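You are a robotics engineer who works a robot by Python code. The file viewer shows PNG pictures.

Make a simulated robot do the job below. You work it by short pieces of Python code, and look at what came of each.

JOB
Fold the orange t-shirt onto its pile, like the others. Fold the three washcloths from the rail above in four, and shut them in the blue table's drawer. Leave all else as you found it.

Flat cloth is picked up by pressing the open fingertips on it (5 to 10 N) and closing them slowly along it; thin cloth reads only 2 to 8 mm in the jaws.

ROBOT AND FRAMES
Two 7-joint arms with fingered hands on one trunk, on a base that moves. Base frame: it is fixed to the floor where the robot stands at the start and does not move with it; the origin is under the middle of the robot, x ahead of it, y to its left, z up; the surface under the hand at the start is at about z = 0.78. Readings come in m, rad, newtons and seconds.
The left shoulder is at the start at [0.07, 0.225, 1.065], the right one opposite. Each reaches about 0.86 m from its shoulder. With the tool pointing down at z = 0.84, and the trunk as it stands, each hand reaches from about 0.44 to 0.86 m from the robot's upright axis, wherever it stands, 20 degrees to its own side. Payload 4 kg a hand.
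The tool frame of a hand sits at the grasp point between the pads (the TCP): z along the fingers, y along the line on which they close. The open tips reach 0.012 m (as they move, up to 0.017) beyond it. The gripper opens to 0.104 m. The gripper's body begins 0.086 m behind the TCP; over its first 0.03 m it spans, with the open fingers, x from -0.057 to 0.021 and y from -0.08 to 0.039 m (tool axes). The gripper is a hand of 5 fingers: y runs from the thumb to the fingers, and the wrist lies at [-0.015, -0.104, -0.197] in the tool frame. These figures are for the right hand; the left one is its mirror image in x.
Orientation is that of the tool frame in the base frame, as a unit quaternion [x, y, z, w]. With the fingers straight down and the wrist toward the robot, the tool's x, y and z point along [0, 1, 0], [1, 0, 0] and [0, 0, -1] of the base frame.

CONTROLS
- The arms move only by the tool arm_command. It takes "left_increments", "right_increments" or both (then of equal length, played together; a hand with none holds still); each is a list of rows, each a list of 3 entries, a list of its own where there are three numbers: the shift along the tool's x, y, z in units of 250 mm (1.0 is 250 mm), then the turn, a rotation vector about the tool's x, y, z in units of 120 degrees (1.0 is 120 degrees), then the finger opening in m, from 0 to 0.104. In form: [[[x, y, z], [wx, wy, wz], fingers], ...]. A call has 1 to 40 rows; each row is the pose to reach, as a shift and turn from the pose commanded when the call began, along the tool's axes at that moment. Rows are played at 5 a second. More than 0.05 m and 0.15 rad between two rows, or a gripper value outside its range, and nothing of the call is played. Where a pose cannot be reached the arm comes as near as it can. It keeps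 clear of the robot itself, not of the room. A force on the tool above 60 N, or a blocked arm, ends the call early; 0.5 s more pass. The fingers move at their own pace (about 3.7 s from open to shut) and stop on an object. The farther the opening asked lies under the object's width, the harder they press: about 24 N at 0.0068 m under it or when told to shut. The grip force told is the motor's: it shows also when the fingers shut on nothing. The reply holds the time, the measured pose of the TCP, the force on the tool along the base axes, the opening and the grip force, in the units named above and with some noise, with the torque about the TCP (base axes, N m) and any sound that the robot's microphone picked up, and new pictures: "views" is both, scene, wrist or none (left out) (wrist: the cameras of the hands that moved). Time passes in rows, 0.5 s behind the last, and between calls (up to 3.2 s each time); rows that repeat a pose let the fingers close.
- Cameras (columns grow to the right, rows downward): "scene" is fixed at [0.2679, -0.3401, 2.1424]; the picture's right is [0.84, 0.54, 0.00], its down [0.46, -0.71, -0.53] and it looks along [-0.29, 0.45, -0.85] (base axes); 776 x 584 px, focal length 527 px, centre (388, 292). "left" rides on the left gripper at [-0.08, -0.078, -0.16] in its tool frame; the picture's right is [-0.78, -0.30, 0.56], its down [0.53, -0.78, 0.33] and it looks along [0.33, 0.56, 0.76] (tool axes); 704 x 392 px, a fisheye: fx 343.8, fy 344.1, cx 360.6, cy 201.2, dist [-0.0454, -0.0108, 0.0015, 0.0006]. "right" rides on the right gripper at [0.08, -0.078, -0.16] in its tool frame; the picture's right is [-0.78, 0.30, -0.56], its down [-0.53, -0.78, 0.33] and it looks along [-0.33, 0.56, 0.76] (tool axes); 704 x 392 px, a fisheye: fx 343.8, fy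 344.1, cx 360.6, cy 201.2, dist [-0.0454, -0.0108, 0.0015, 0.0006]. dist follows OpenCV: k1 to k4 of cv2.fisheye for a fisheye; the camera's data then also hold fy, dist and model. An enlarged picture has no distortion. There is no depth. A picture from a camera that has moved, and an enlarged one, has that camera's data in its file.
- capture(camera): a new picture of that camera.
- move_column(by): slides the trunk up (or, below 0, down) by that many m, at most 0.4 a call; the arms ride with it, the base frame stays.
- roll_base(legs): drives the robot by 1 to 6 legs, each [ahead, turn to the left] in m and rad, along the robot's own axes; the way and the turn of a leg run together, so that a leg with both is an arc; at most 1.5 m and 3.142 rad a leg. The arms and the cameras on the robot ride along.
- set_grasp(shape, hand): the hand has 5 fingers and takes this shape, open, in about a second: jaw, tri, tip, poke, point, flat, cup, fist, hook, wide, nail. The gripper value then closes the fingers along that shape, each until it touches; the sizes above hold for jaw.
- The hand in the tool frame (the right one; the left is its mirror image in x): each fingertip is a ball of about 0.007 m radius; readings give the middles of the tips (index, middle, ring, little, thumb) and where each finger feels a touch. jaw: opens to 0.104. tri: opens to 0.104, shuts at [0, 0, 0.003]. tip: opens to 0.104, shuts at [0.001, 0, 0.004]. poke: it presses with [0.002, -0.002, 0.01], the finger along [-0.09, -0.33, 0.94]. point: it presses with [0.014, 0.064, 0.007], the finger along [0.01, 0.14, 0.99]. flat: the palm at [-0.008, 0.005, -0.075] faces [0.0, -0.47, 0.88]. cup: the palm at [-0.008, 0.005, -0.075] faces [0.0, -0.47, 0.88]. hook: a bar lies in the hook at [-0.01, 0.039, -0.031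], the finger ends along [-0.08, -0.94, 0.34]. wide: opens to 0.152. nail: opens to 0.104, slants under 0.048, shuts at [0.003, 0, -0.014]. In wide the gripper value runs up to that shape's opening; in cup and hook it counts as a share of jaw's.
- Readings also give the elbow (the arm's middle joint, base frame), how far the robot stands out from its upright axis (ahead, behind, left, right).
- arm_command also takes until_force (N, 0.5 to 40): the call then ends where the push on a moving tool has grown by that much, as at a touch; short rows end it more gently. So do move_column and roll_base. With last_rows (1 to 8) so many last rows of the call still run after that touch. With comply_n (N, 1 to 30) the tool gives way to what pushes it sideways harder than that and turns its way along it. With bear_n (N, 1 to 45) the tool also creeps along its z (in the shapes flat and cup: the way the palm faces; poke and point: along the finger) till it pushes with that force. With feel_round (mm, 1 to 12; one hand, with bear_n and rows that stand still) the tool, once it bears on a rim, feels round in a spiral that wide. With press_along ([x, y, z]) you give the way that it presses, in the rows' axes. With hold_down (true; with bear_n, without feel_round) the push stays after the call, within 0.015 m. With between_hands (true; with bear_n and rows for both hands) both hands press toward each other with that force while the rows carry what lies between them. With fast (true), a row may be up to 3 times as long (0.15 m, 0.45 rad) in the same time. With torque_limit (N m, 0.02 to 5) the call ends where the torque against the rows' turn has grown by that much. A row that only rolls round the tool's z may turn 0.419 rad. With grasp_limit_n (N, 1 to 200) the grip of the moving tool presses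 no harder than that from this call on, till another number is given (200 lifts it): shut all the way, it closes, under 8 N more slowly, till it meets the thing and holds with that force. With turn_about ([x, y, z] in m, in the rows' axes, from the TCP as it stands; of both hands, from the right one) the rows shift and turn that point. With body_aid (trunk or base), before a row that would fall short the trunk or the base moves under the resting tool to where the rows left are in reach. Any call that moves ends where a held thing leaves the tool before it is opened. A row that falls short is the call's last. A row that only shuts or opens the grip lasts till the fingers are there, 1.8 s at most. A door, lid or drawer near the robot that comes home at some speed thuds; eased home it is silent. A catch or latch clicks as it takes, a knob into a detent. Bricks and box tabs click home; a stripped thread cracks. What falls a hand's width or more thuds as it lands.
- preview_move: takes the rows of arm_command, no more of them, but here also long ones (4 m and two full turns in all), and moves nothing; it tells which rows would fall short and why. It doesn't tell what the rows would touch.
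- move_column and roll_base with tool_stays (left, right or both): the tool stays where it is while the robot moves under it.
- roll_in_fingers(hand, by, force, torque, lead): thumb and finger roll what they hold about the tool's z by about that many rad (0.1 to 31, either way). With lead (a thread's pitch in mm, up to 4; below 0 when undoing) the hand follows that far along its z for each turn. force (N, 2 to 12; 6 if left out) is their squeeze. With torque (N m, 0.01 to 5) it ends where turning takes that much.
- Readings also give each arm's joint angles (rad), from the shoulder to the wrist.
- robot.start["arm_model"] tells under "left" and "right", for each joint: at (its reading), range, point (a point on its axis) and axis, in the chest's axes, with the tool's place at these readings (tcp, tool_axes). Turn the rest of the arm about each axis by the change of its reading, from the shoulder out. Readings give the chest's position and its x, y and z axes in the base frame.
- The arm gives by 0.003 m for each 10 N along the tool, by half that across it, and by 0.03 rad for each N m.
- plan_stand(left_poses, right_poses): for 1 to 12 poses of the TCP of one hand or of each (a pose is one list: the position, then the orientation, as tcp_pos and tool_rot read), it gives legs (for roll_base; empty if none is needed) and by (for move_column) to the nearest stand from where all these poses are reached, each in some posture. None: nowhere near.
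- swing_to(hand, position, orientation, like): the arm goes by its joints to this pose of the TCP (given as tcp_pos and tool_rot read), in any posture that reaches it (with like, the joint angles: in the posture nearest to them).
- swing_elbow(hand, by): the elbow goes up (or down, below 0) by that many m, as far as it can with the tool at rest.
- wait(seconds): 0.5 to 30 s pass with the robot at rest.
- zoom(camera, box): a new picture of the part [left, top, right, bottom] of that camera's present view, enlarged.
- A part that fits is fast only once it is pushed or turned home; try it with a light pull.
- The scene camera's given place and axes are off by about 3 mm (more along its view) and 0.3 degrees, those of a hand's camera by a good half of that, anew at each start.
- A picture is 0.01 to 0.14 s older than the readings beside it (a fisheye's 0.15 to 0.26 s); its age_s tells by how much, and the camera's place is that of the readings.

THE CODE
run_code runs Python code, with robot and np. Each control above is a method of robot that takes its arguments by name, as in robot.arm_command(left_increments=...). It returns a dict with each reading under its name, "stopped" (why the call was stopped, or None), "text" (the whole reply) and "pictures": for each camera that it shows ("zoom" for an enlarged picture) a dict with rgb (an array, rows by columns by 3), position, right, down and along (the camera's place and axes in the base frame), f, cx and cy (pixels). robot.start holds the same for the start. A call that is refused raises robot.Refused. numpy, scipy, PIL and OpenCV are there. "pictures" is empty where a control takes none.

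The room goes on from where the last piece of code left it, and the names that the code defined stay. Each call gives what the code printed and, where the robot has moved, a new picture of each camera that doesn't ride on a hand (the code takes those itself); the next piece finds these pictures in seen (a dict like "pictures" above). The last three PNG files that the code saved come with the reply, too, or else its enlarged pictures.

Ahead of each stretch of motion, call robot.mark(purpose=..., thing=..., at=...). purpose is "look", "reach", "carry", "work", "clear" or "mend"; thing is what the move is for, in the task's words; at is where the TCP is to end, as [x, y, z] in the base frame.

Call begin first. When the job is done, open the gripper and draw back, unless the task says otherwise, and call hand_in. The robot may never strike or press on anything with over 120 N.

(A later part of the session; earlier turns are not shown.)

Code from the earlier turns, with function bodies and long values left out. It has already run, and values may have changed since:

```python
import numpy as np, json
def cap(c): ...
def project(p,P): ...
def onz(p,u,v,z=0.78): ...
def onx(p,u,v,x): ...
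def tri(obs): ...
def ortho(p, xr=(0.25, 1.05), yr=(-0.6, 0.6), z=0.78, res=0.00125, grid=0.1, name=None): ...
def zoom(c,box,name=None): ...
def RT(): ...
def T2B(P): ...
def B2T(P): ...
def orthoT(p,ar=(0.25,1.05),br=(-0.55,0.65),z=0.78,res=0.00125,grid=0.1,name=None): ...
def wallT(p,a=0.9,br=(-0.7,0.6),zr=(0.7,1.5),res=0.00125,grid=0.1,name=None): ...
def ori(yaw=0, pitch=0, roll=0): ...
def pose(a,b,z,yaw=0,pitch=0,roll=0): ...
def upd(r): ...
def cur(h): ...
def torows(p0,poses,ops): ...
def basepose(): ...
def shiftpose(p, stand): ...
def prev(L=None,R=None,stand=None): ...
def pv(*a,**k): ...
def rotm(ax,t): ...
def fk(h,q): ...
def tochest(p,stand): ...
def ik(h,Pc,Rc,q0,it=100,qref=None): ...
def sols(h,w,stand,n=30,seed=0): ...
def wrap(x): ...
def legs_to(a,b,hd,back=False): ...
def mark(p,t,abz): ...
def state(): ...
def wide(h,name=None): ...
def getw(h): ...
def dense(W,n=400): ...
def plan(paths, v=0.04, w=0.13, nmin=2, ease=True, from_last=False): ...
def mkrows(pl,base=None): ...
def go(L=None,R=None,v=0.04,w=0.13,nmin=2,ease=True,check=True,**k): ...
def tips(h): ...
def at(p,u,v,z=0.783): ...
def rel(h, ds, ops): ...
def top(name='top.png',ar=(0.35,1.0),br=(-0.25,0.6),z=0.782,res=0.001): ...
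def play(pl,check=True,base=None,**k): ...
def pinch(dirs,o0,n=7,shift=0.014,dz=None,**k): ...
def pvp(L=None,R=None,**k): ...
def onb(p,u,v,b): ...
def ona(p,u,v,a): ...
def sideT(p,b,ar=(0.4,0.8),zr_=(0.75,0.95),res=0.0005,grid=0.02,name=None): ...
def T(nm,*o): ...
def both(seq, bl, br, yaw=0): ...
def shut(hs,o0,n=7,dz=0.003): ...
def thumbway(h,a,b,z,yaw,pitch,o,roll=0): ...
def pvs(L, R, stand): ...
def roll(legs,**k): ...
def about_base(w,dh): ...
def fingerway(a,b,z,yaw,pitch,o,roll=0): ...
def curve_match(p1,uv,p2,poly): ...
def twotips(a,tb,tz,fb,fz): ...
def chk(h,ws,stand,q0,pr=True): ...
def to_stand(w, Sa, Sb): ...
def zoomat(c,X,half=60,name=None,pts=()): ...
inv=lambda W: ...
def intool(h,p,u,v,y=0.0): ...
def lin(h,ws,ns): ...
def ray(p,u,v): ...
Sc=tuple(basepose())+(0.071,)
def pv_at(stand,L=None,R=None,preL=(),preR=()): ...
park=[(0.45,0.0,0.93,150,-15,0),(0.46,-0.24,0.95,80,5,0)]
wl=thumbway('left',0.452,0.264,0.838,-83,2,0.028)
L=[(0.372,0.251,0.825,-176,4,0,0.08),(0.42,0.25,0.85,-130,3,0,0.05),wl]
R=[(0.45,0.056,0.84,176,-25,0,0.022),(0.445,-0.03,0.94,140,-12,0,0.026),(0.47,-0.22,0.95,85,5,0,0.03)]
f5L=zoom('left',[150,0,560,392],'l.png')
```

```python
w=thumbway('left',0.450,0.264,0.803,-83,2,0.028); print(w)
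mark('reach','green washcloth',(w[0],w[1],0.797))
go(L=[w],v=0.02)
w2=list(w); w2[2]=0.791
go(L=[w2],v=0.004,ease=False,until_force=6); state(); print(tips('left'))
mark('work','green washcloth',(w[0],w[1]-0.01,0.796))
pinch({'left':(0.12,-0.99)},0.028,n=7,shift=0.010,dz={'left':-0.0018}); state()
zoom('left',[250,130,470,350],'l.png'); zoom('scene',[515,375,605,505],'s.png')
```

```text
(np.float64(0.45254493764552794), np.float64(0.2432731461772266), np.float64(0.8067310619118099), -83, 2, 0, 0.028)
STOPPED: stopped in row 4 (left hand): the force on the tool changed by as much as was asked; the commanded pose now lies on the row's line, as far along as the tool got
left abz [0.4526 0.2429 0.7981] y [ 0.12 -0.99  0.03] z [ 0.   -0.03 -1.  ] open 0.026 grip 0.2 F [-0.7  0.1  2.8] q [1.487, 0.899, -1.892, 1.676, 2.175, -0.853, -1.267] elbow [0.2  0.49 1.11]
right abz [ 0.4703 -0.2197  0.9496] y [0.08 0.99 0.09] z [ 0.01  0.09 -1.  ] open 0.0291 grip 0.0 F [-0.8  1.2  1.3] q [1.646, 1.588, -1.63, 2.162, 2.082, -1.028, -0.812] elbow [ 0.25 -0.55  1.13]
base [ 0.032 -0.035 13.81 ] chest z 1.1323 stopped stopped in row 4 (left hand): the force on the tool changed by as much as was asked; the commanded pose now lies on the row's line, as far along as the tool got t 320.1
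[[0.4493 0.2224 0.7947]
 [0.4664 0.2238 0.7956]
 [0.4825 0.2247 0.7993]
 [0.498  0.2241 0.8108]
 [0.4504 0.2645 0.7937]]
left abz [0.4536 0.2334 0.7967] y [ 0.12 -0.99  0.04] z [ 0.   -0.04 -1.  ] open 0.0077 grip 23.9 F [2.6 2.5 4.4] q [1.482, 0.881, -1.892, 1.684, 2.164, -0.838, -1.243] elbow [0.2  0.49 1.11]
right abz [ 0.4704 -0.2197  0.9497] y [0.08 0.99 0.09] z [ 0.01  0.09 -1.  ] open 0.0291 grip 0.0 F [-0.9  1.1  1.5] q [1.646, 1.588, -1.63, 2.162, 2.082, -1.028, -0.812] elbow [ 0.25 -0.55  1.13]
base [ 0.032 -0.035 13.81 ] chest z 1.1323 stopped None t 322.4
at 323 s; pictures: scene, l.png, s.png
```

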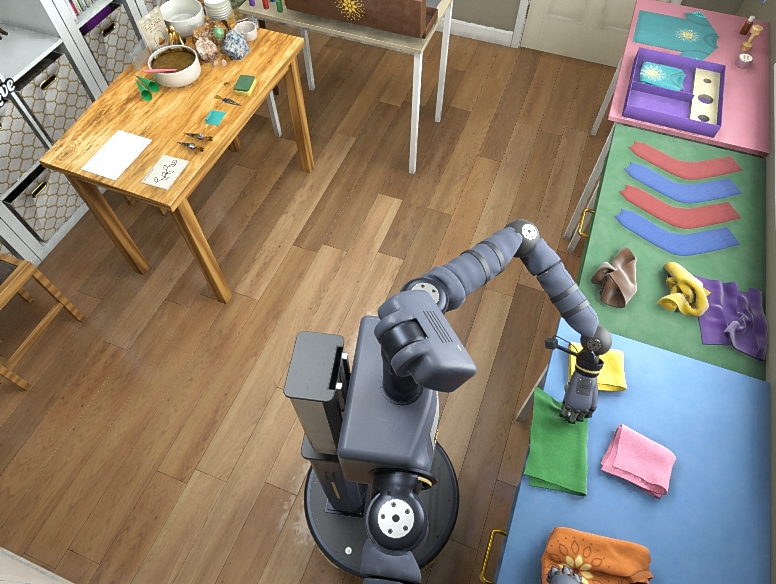

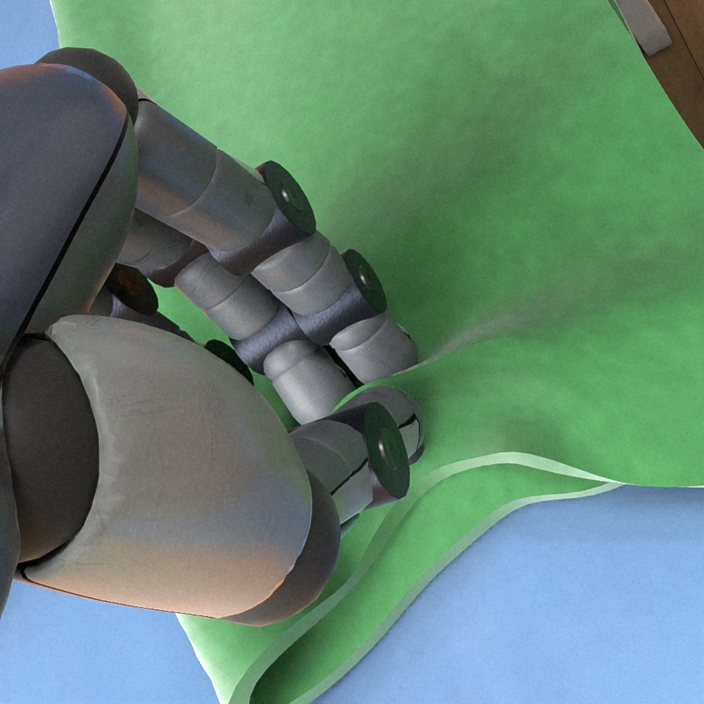

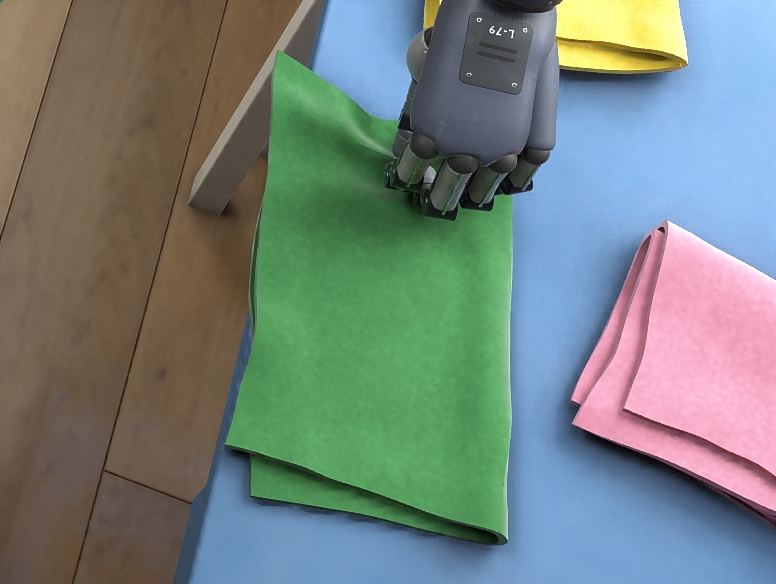

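```python
w=getw('left'); w[2]+=0.022; w[1]+=0.004; w[6]=0
go(L=[w],v=0.012); state()
z2=zoom('left',[250,130,510,390],'l.png'); zoom('scene',[515,375,605,505],'s.png')
```

```text
left abz [0.454  0.2375 0.8177] y [ 0.12 -0.99  0.04] z [ 0.   -0.04 -1.  ] open 0.0034 grip 23.7 F [-0.5 -0.1 -1.5] q [1.517, 0.904, -1.871, 1.705, 2.166, -0.878, -1.216] elbow [0.2  0.49 1.12]
right abz [ 0.4706 -0.2194  0.9497] y [0.08 0.99 0.09] z [ 0.01  0.09 -1.  ] open 0.0291 grip 0.0 F [-0.4  1.3  1.5] q [1.646, 1.588, -1.628, 2.162, 2.082, -1.028, -0.812] elbow [ 0.25 -0.55  1.13]
base [ 0.032 -0.035 13.81 ] chest z 1.1323 stopped None t 323.8
at 324 s; pictures: scene, l.png, s.png
```

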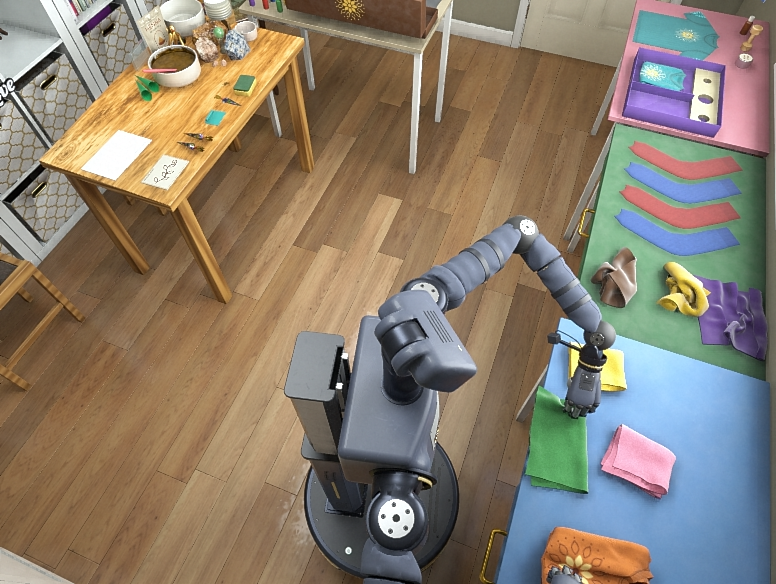

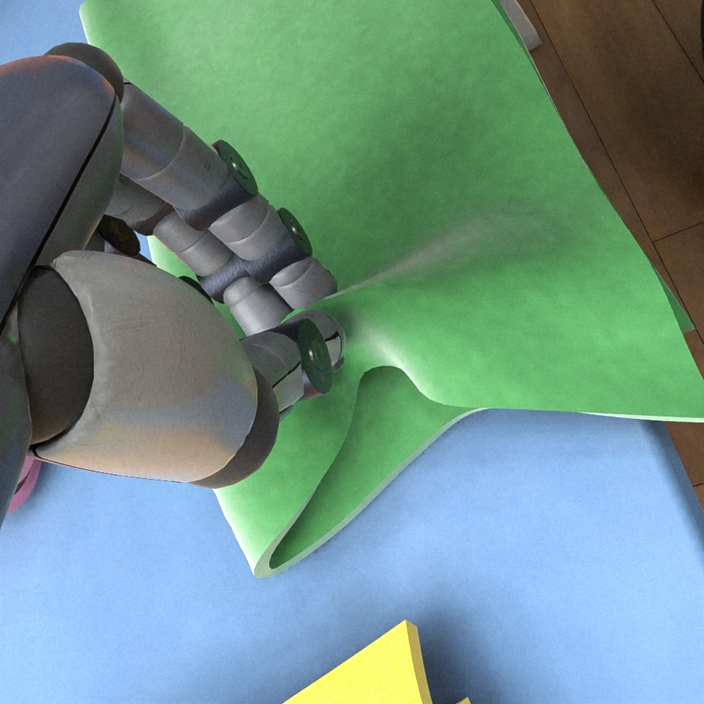

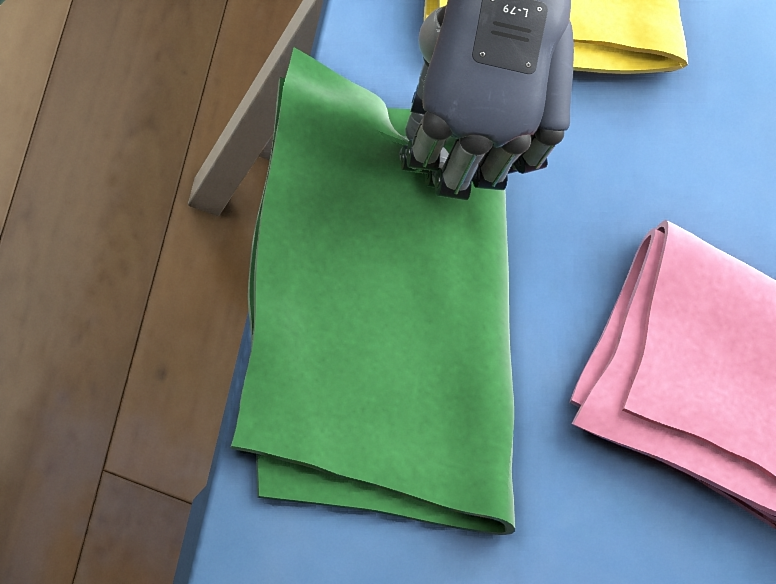

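```python
for uv in((470,412),(440,430),(380,485),(320,545),(270,572),(692,330),(700,420)): print(uv,at(z2,*uv,0.783))
```

```text
(470, 412) [0.4323 0.2639 0.783 ]
(440, 430) [0.4416 0.2657 0.783 ]
(380, 485) [0.4623 0.274  0.783 ]
(320, 545) [0.4842 0.2839 0.783 ]
(270, 572) [0.5018 0.2869 0.783 ]
(692, 330) [0.3756 0.2629 0.783 ]
(700, 420) [0.3823 0.2814 0.783 ]
at 324 s; pictures: none, as the robot has not moved
```

```python
mark('mend','green washcloth',(0.455,0.23,0.80))
fw=lambda b,z,p,o: fingerway(0.4565,b,z,-83,p,o)
go(L=[fw(0.212,0.808,-4,0.0),fw(0.205,0.7945,-8,0.0)],v=0.01)
state(); print(tips('left'))
play({'left':lin('left',[fw(0.205,0.7945,-8,0.046)],[7])},check=False); state(); print(tips('left'))
z3=zoom('left',[250,130,510,390],'l.png'); zoom('scene',[515,375,605,505],'s.png')
```

```text
left abz [0.4553 0.2115 0.8013] y [ 0.12 -0.98 -0.14] z [-0.02  0.14 -0.99] open 0.0037 grip 24.4 F [-1.3  2.1  7.2] q [1.606, 0.759, -2.0, 1.751, 1.962, -0.82, -0.944] elbow [0.24 0.47 1.13]
right abz [ 0.4703 -0.2194  0.9498] y [0.08 0.99 0.09] z [ 0.01  0.09 -1.  ] open 0.0291 grip 0.1 F [-0.4  1.2  1.5] q [1.646, 1.588, -1.63, 2.162, 2.082, -1.026, -0.813] elbow [ 0.25 -0.55  1.13]
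base [ 0.032 -0.035 13.81 ] chest z 1.1329 stopped None t 325.4
[[0.455  0.2016 0.7953]
 [0.4677 0.2043 0.797 ]
 [0.4821 0.2115 0.8003]
 [0.4984 0.2093 0.8121]
 [0.4552 0.2146 0.8005]]
left abz [0.4532 0.2338 0.8016] y [ 0.12 -0.98 -0.14] z [-0.02  0.14 -0.99] open 0.0518 grip 0.0 F [-0.3  0.5  4.5] q [1.593, 0.812, -1.981, 1.737, 1.981, -0.853, -1.011] elbow [0.23 0.48 1.13]
right abz [ 0.4705 -0.2194  0.9497] y [0.08 0.99 0.09] z [ 0.01  0.09 -1.  ] open 0.0291 grip 0.1 F [-0.3  1.2  1.4] q [1.646, 1.588, -1.63, 2.162, 2.082, -1.028, -0.813] elbow [ 0.25 -0.55  1.13]
base [ 0.032 -0.035 13.81 ] chest z 1.1328 stopped None t 327.2
[[0.451  0.198  0.7933]
 [0.4683 0.2006 0.7937]
 [0.4831 0.2073 0.7959]
 [0.5    0.2053 0.8082]
 [0.4493 0.2646 0.8034]]
at 327 s; pictures: scene, l.png, s.png
```

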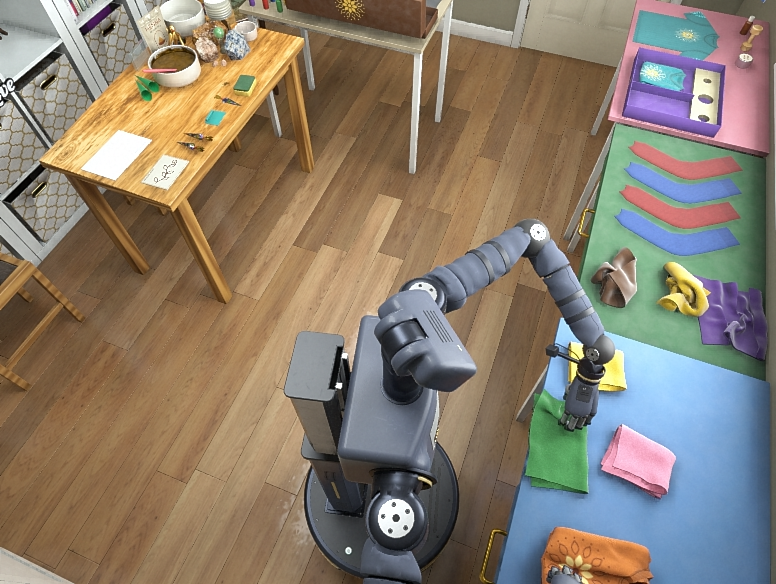

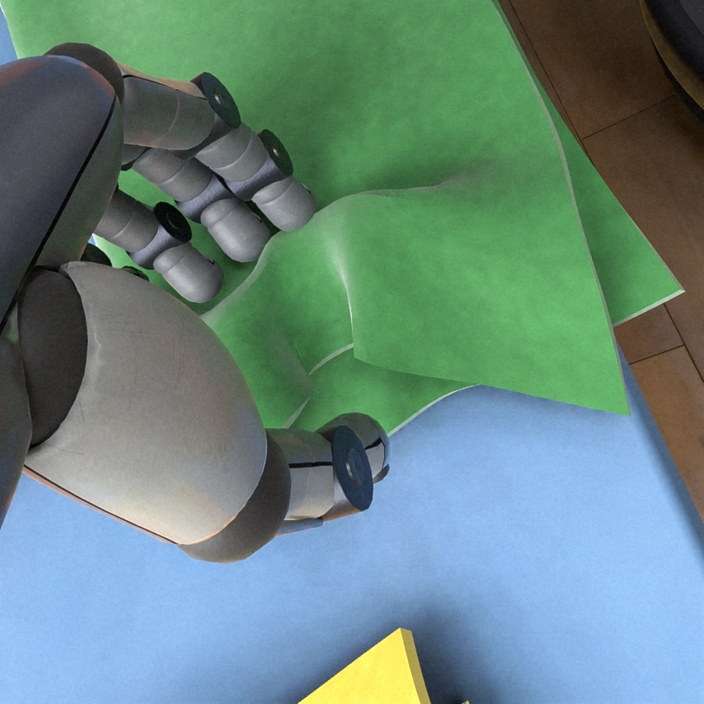

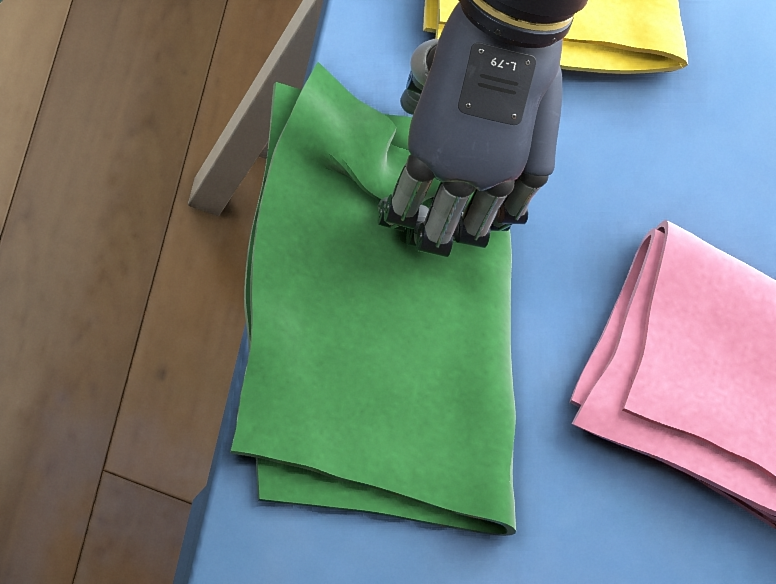

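```python
w=getw('left'); w[2]=0.835; w[1]+=0.008; w[4]=0; w[6]=0.04
go(L=[w],v=0.015); state()
z3=zoom('left',[250,130,510,390],'l.png'); zoom('scene',[515,375,605,505],'s.png'); z3r=zoomat('right',(0.45,0.2,0.79),45,'r.png')
```

```text
left abz [0.4532 0.2413 0.8338] y [ 0.12 -0.99 -0.  ] z [ 0.  0. -1.] open 0.0394 grip 0.1 F [-0.5  0.9 -1.6] q [1.59, 0.904, -1.909, 1.733, 2.147, -0.897, -1.169] elbow [0.2  0.49 1.13]
right abz [ 0.4707 -0.2196  0.9497] y [0.08 0.99 0.09] z [ 0.01  0.09 -1.  ] open 0.0291 grip 0.0 F [-0.9  1.3  1.4] q [1.646, 1.588, -1.63, 2.162, 2.082, -1.028, -0.812] elbow [ 0.25 -0.55  1.13]
base [ 0.032 -0.035 13.81 ] chest z 1.1324 stopped None t 328.5
at 328 s; pictures: scene, l.png, s.png, r.png
```

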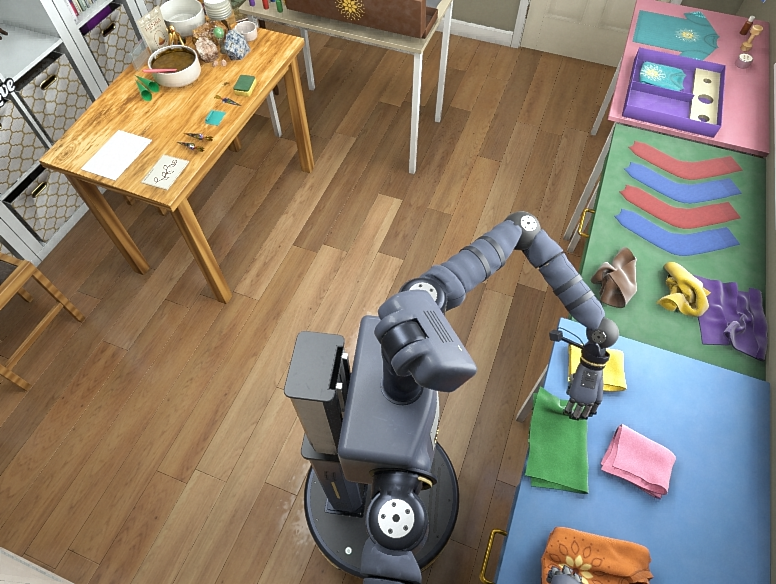

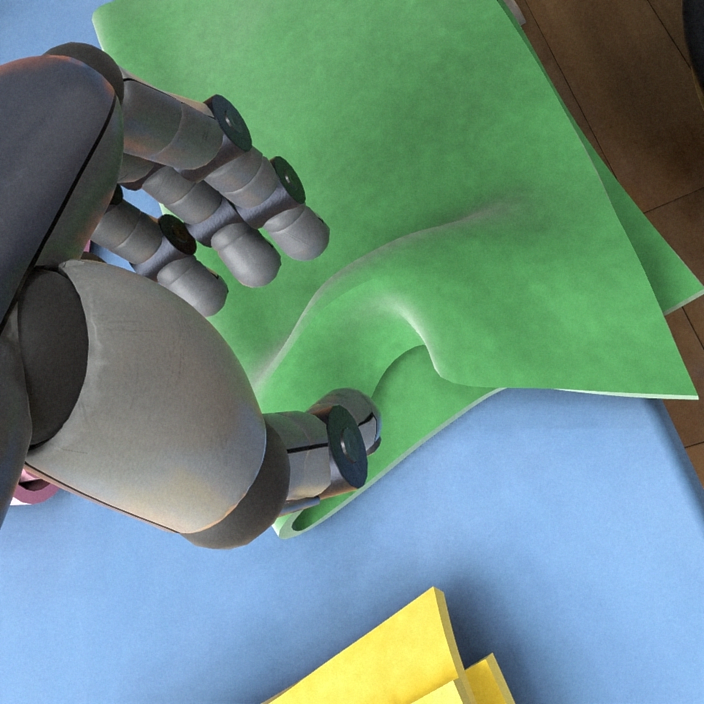

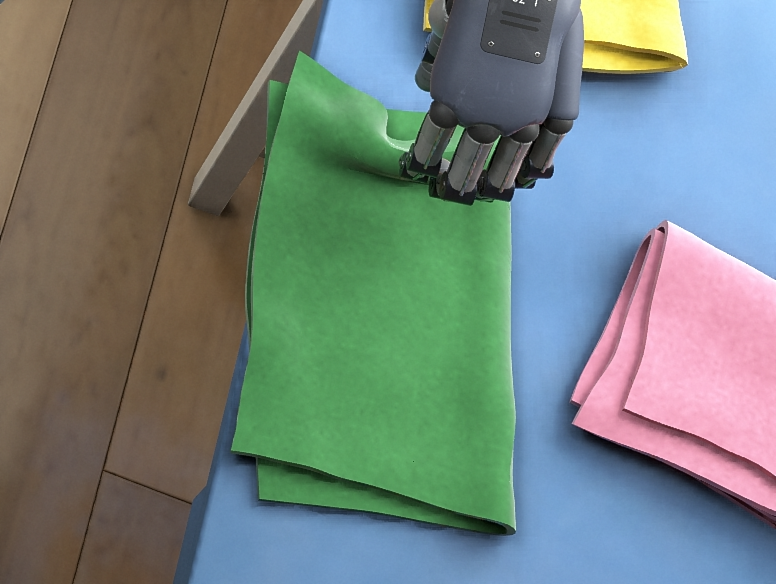

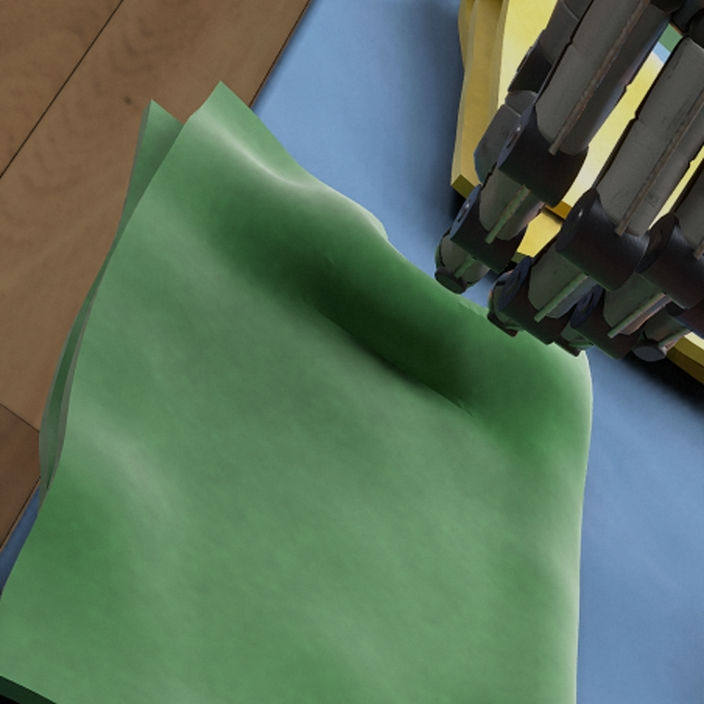

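```python
for uv in((495,390),(450,420),(400,460),(350,505),(300,535)): print('edge',uv,at(z3,*uv,0.783))
for uv in((440,377),(425,347),(378,385)): print('topedge',uv,at(z3,*uv,0.787),at(z3,*uv,0.80))
for uv in((400,245),(320,295),(280,355)): print('crest',uv,at(z3,*uv,0.80),at(z3,*uv,0.81))
for uv in((330,310),(400,370),(465,405)): print('foot',uv,at(z3r,*uv,0.787))
```

```text
edge (495, 390) [0.4287 0.2624 0.783 ]
edge (450, 420) [0.4441 0.2659 0.783 ]
edge (400, 460) [0.4624 0.2717 0.783 ]
edge (350, 505) [0.4819 0.2791 0.783 ]
edge (300, 535) [0.501  0.2828 0.783 ]
topedge (440, 377) [0.4416 0.2547 0.787 ] [0.4367 0.2581 0.8   ]
topedge (425, 347) [0.4432 0.2451 0.787 ] [0.4383 0.2491 0.8   ]
topedge (378, 385) [0.4611 0.2504 0.787 ] [0.455  0.2541 0.8   ]
crest (400, 245) [0.4363 0.2182 0.8   ] [0.4326 0.2229 0.81  ]
crest (320, 295) [0.466 0.222 0.8  ] [0.4608 0.2264 0.81  ]
crest (280, 355) [0.4845 0.2345 0.8   ] [0.4784 0.2384 0.81  ]
foot (330, 310) [0.4334 0.2255 0.787 ]
foot (400, 370) [0.4566 0.224  0.787 ]
foot (465, 405) [0.4768 0.2307 0.787 ]
at 328 s; pictures: none, as the robot has not moved
```

```python
w=thumbway('left',0.457,0.2675,0.802,-82,3,0.032); print(np.round(w,4))
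mark('reach','green washcloth',(w[0],w[1],0.796))
go(L=[w],v=0.015)
w2=list(w); w2[2]=0.789
go(L=[w2],v=0.004,ease=False,until_force=7); state(); print(tips('left'))
zoom('left',[250,130,470,350],'l0.png')
```

```text
[  0.4602   0.2449   0.8062 -82.       3.       0.       0.032 ]
STOPPED: stopped in row 5 (left hand): the force on the tool changed by as much as was asked; the commanded pose now lies on the row's line, as far along as the tool got
left abz [0.4602 0.244  0.7983] y [ 0.14 -0.99  0.06] z [ 0.01 -0.06 -1.  ] open 0.0322 grip 0.1 F [-1.6  0.2  3. ] q [1.454, 0.895, -1.854, 1.641, 2.203, -0.866, -1.297] elbow [0.2  0.49 1.1 ]
right abz [ 0.4702 -0.2198  0.9497] y [0.08 0.99 0.09] z [ 0.01  0.09 -1.  ] open 0.0291 grip 0.1 F [-0.1  0.3  1.1] q [1.646, 1.588, -1.63, 2.162, 2.082, -1.028, -0.812] elbow [ 0.25 -0.55  1.13]
base [ 0.032 -0.035 13.81 ] chest z 1.1324 stopped stopped in row 5 (left hand): the force on the tool changed by as much as was asked; the commanded pose now lies on the row's line, as far along as the tool got t 331.4
[[0.4572 0.2217 0.7962]
 [0.4735 0.2226 0.7965]
 [0.4897 0.2258 0.7993]
 [0.5062 0.2266 0.8125]
 [0.4572 0.2669 0.7941]]
at 331 s; pictures: scene, l0.png
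```

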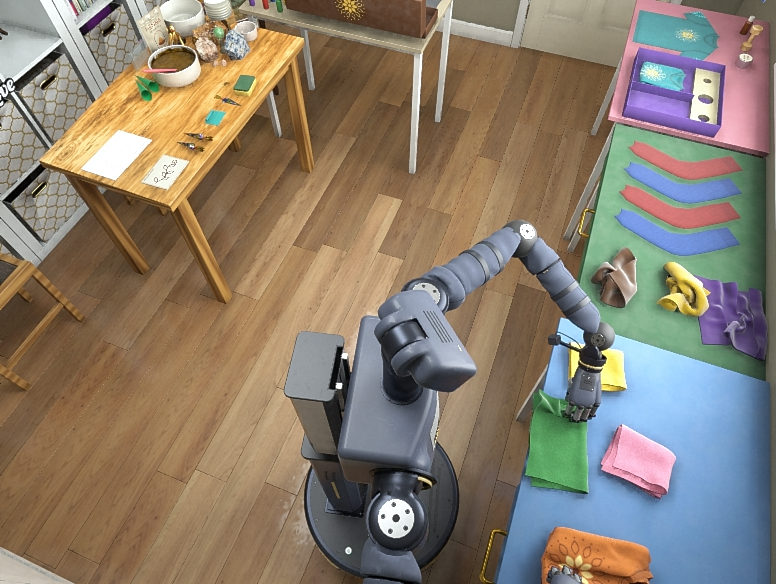

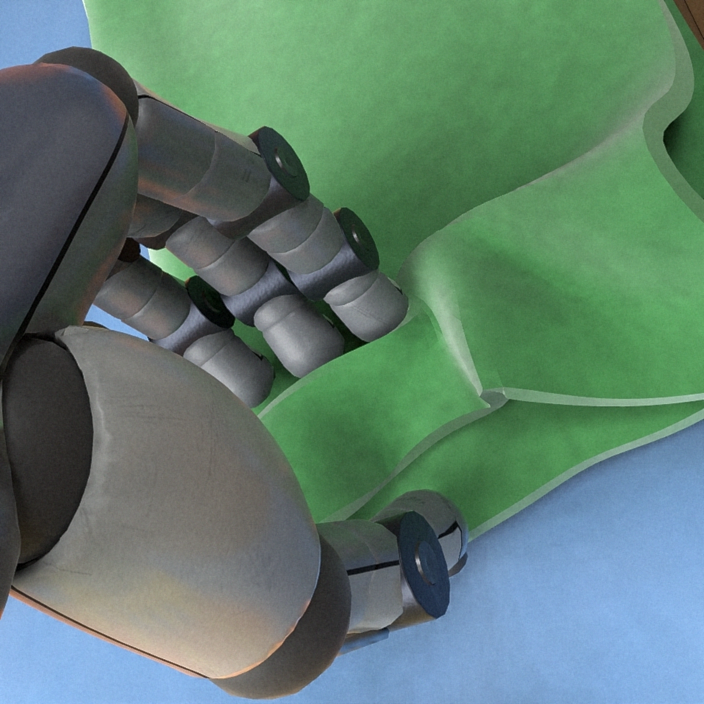

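```python
def scoop_rows(a,b,yaw,o0,zt,zf,oend=0.008,n=7,fshift=0.002,pre=3):
    # (a,b): finger line point; thumb starts o0+0.014 behind it; thumb kept at zt, fingers at zf
    rows=[]; u=np.array([np.cos(np.radians(yaw)),np.sin(np.radians(yaw))])
    for s in np.r_[np.zeros(1),np.linspace(0,1,n+1)[1:],1,1]:
        oc=o0*(1-s); o=max(oc,oend); d=o+0.014
        p=np.degrees(np.arcsin(min(0.6,(zf-zt+0.001)/d)))
        f=np.array([a,b])-u*fshift*s
        w=list(fingerway(f[0],f[1],zf,yaw,p,o)); w[6]=oc; rows.append(w)
    return np.array(rows)
rows=scoop_rows(0.4632,0.2222,-82,0.032,0.7882,0.7955)
print(rows.round(4))
mark('work','green washcloth',rows[-1][:3])
play({'left':lin('left',[rows[0]],[3])},check=False); state(); print(tips('left'))
play({'left':rows[1:]},check=False); state(); print(tips('left'))
zoom('left',[250,130,470,350],'l.png')
```

```text
[[  0.46     0.2453   0.7953 -82.      10.3951   0.       0.032 ]
 [  0.4602   0.2434   0.7953 -82.      11.5571   0.       0.0274]
 [  0.4605   0.2414   0.7952 -82.      13.0143   0.       0.0229]
 [  0.4608   0.2395   0.7952 -82.      14.8968   0.       0.0183]
 [  0.461    0.2376   0.7952 -82.      17.4266   0.       0.0137]
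 [  0.4613   0.2357   0.7951 -82.      21.0168   0.       0.0091]
 [  0.4613   0.2355   0.7951 -82.      22.1649   0.       0.0046]
 [  0.4613   0.2358   0.7951 -82.      22.1649   0.       0.    ]
 [  0.4613   0.2358   0.7951 -82.      22.1649   0.       0.    ]
 [  0.4613   0.2358   0.7951 -82.      22.1649   0.       0.    ]]
left abz [0.4599 0.2462 0.7974] y [ 0.14 -0.98  0.16] z [ 0.03 -0.16 -0.99] open 0.0335 grip 5.2 F [-0.8  3.1 10. ] q [1.374, 0.93, -1.782, 1.606, 2.304, -0.878, -1.424] elbow [0.19 0.5  1.09]
right abz [ 0.47   -0.2197  0.9499] y [0.08 0.99 0.09] z [ 0.01  0.09 -1.  ] open 0.0291 grip 0.1 F [-0.2  0.4  1.2] q [1.646, 1.588, -1.63, 2.162, 2.082, -1.028, -0.812] elbow [ 0.25 -0.55  1.13]
base [ 0.032 -0.035 13.81 ] chest z 1.1326 stopped None t 332.4
[[0.4584 0.2214 0.7984]
 [0.474  0.2236 0.797 ]
 [0.4895 0.2283 0.8008]
 [0.5057 0.2306 0.8142]
 [0.457  0.2684 0.7903]]
left abz [0.4615 0.2352 0.7942] y [ 0.13 -0.91  0.39] z [ 0.05 -0.38 -0.92] open 0.009 grip 24.2 F [0.2 1.4 5.4] q [1.192, 0.929, -1.628, 1.491, 2.536, -0.965, -1.677] elbow [0.18 0.49 1.05]
right abz [ 0.4702 -0.2198  0.9498] y [0.08 0.99 0.09] z [ 0.01  0.09 -1.  ] open 0.0291 grip 0.0 F [-0.7  0.   1.2] q [1.646, 1.588, -1.63, 2.162, 2.082, -1.028, -0.812] elbow [ 0.25 -0.55  1.13]
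base [ 0.032 -0.035 13.81 ] chest z 1.1325 stopped None t 335.0
[[0.4561 0.2198 0.7963]
 [0.4745 0.2235 0.795 ]
 [0.4892 0.2327 0.7962]
 [0.5045 0.2383 0.808 ]
 [0.4575 0.2396 0.7932]]
at 335 s; pictures: scene, l.png
```

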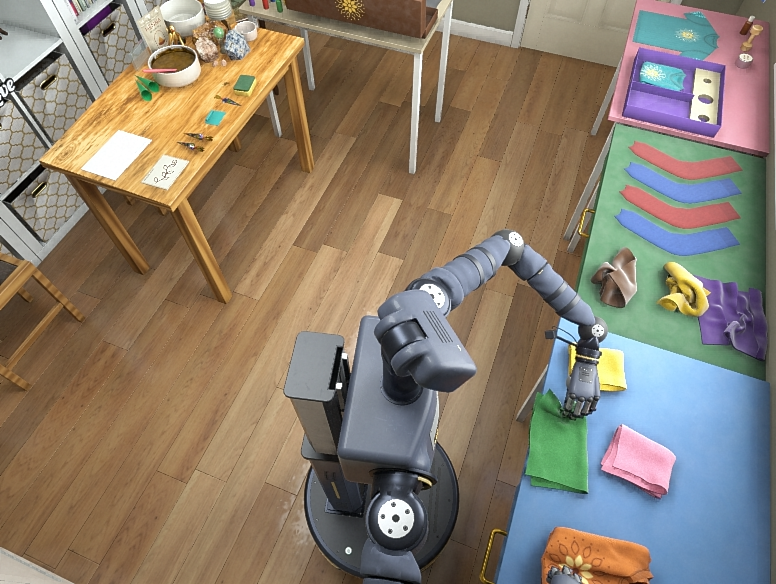

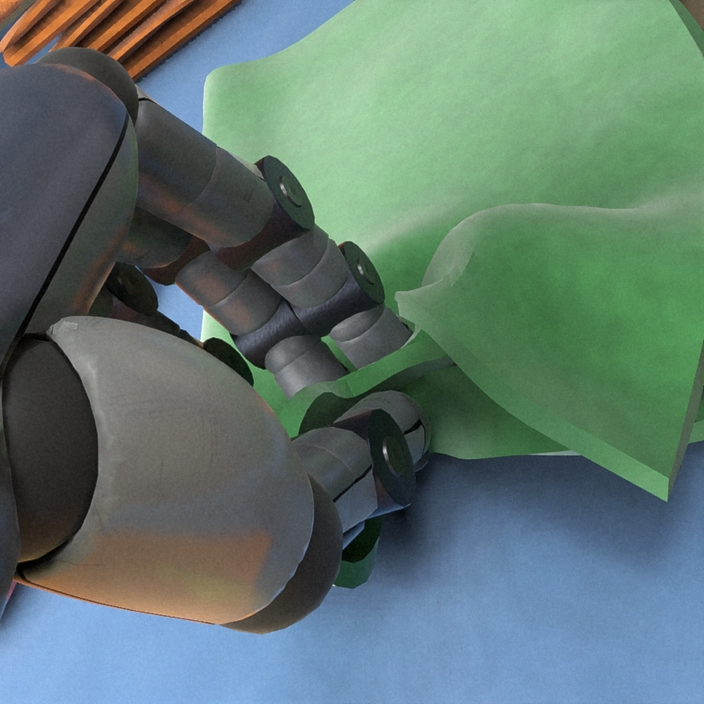

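```python
mark('work','green washcloth',(0.47,0.268,0.885))
go(L=[(0.463,0.245,0.83,-82,16,0,0),(0.472,0.268,0.885,-84,4,0,0)],v=0.022); state()
z4=zoom('left',[200,60,560,392],'l.png'); z4r=zoomat('right',(0.46,0.18,0.82),55,'r.png'); top('t0.png')
```

```text
left abz [0.4717 0.2685 0.8815] y [ 0.11 -0.99  0.07] z [ 0.01 -0.07 -1.  ] open 0.0071 grip 24.2 F [-0.4  0.2 -1.1] q [1.56, 0.944, -1.74, 1.623, 2.241, -1.082, -1.258] elbow [0.19 0.5  1.13]
right abz [ 0.4709 -0.2195  0.9497] y [0.08 0.99 0.09] z [ 0.01  0.09 -1.  ] open 0.0291 grip 0.0 F [-0.6  0.2  0.2] q [1.648, 1.588, -1.628, 2.162, 2.084, -1.03, -0.812] elbow [ 0.25 -0.55  1.13]
base [ 0.032 -0.035 13.81 ] chest z 1.1319 stopped None t 336.8
at 338 s; pictures: scene, l.png, r.png, t0.png
```

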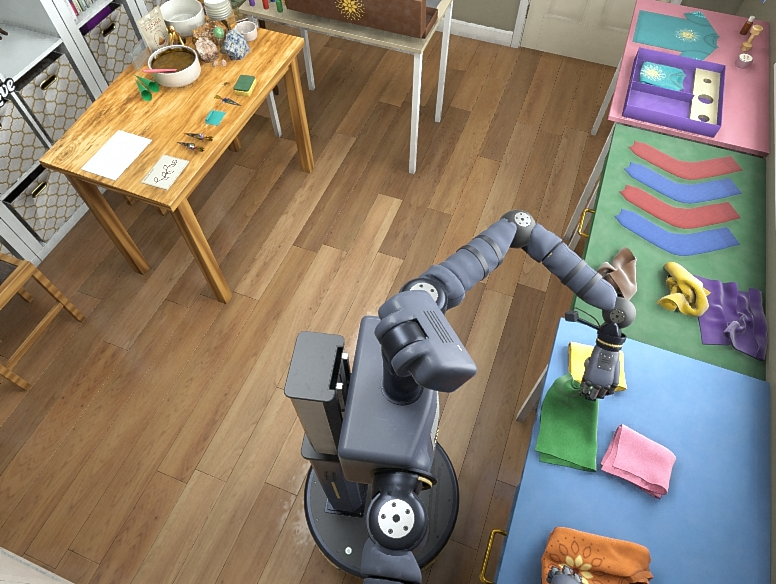

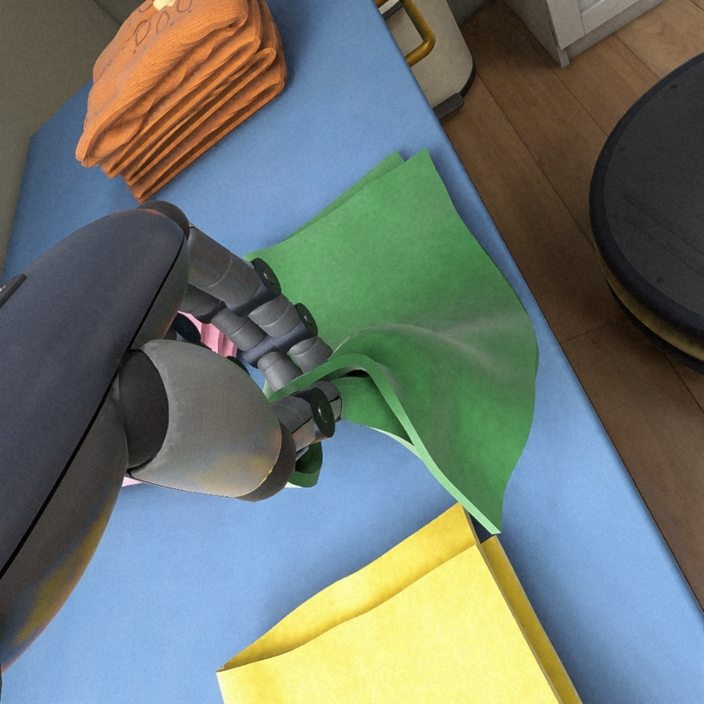

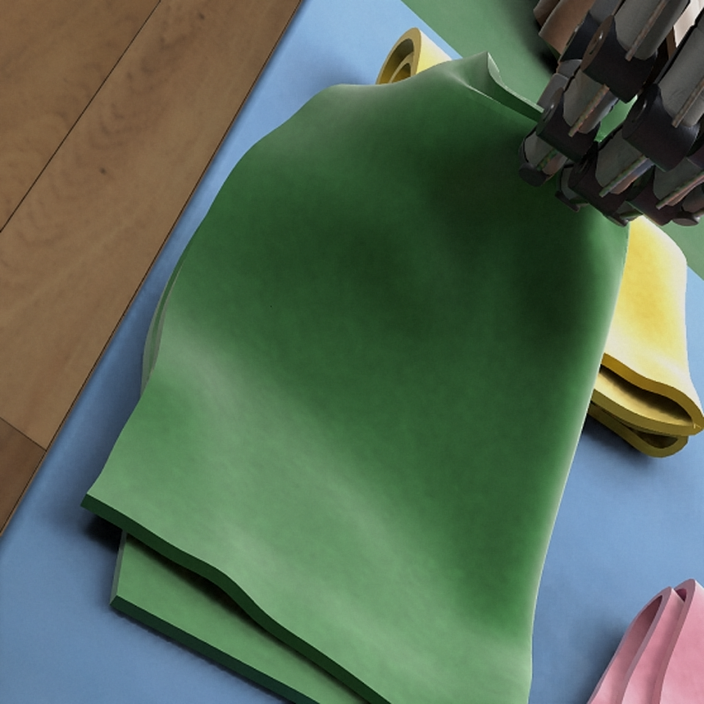

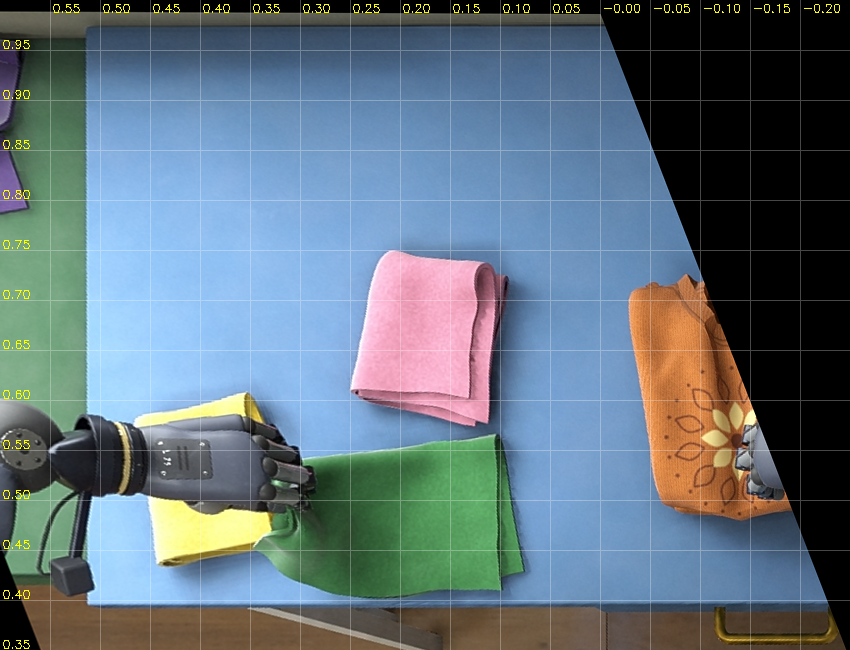

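```python
print(at(z4,399,151),at(z4,427,149,0.787))
mark('work','green washcloth',(0.502,0.13,0.832))
go(L=[(0.481,0.226,0.884,-83,-18,0,0),(0.494,0.17,0.868,-83,-44,0,0),(0.502,0.13,0.834,-83,-62,0,0)],v=0.022,w=0.1); state()
z5=zoom('left',[200,60,560,392],'l.png'); z5r=zoomat('right',(0.48,0.15,0.81),55,'r.png'); top('t0.png')
```

```text
[0.4241 0.0843 0.783 ] [0.4066 0.101  0.787 ]
left abz [0.5012 0.1298 0.8342] y [ 0.06 -0.47 -0.88] z [-0.11  0.88 -0.47] open 0.0019 grip 23.5 F [-4.6  0.8  3. ] q [1.646, -0.061, -2.051, 1.3, 1.625, -1.536, -0.358] elbow [0.37 0.24 1.15]
right abz [ 0.4708 -0.2195  0.9496] y [0.08 0.99 0.09] z [ 0.01  0.09 -1.  ] open 0.0291 grip 0.1 F [0.1 0.7 0.8] q [1.646, 1.588, -1.628, 2.162, 2.082, -1.028, -0.812] elbow [ 0.25 -0.55  1.13]
base [ 0.032 -0.035 13.81 ] chest z 1.1322 stopped None t 341.3
at 341 s; pictures: scene, l.png, r.png, t0.png
```

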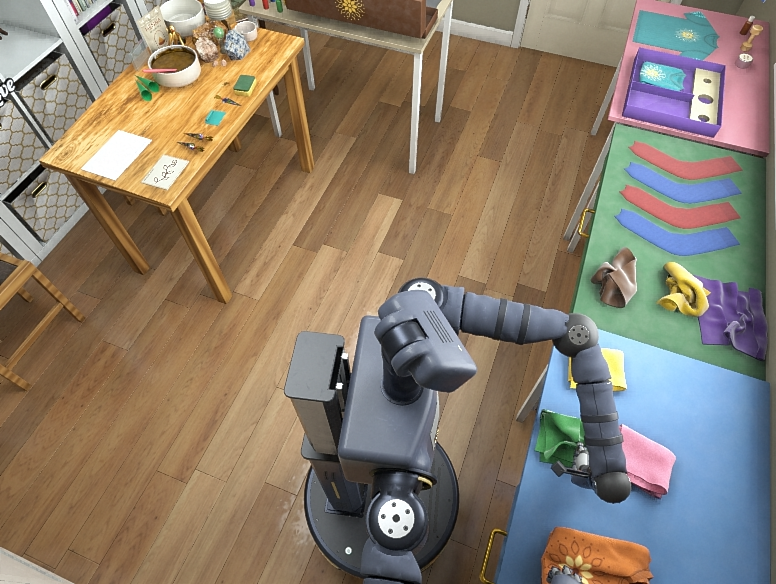

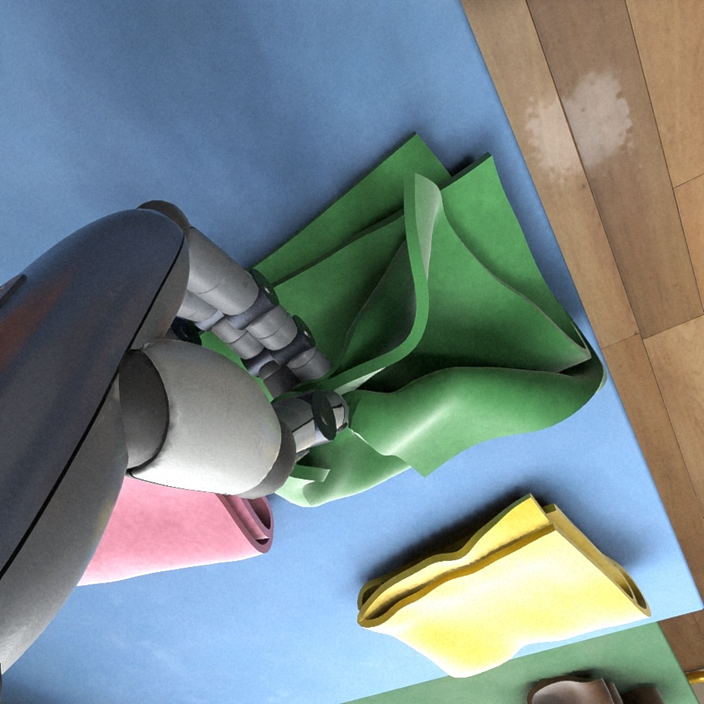

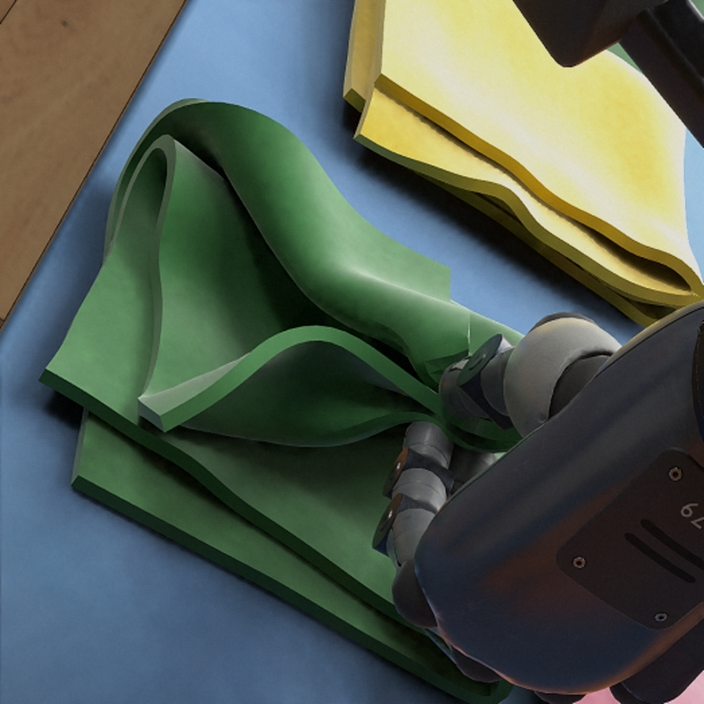

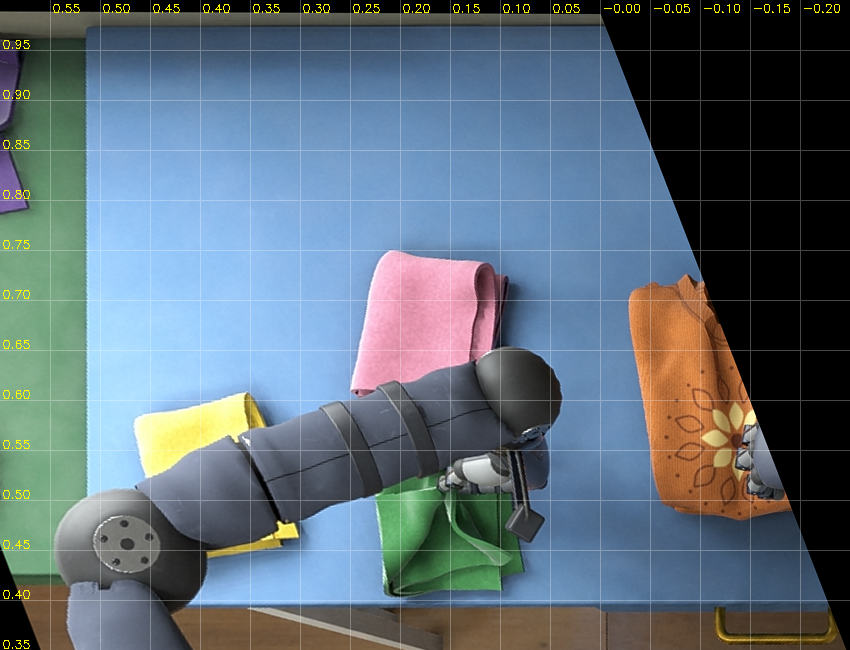

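```python
z6=zoom('left',[300,200,470,370],'l.png'); z6s=zoom('scene',[525,395,605,475],'s.png'); z6r=zoomat('right',(0.48,0.17,0.82),28,'r.png')
print(tips('left'))
T('outer corner',(z5,425,477),(z5r,449,270)); T('inner corner',(z5,410,174),(z5r,150,412)); T('outer crest',(z5,440,370),(z5r,335,305))
```

```text
[[0.4995 0.1291 0.8241]
 [0.5121 0.1313 0.8268]
 [0.5282 0.1324 0.8311]
 [0.5466 0.1235 0.8366]
 [0.4992 0.1354 0.8395]]
outer corner [0.4971 0.2369 0.8076] [0.0004 0.0004]
inner corner [0.4323 0.0868 0.8078] [0.0013 0.0013]
outer crest [0.4619 0.1664 0.8159] [0.0019 0.0019]
at 341 s; pictures: l.png, s.png, r.png
```

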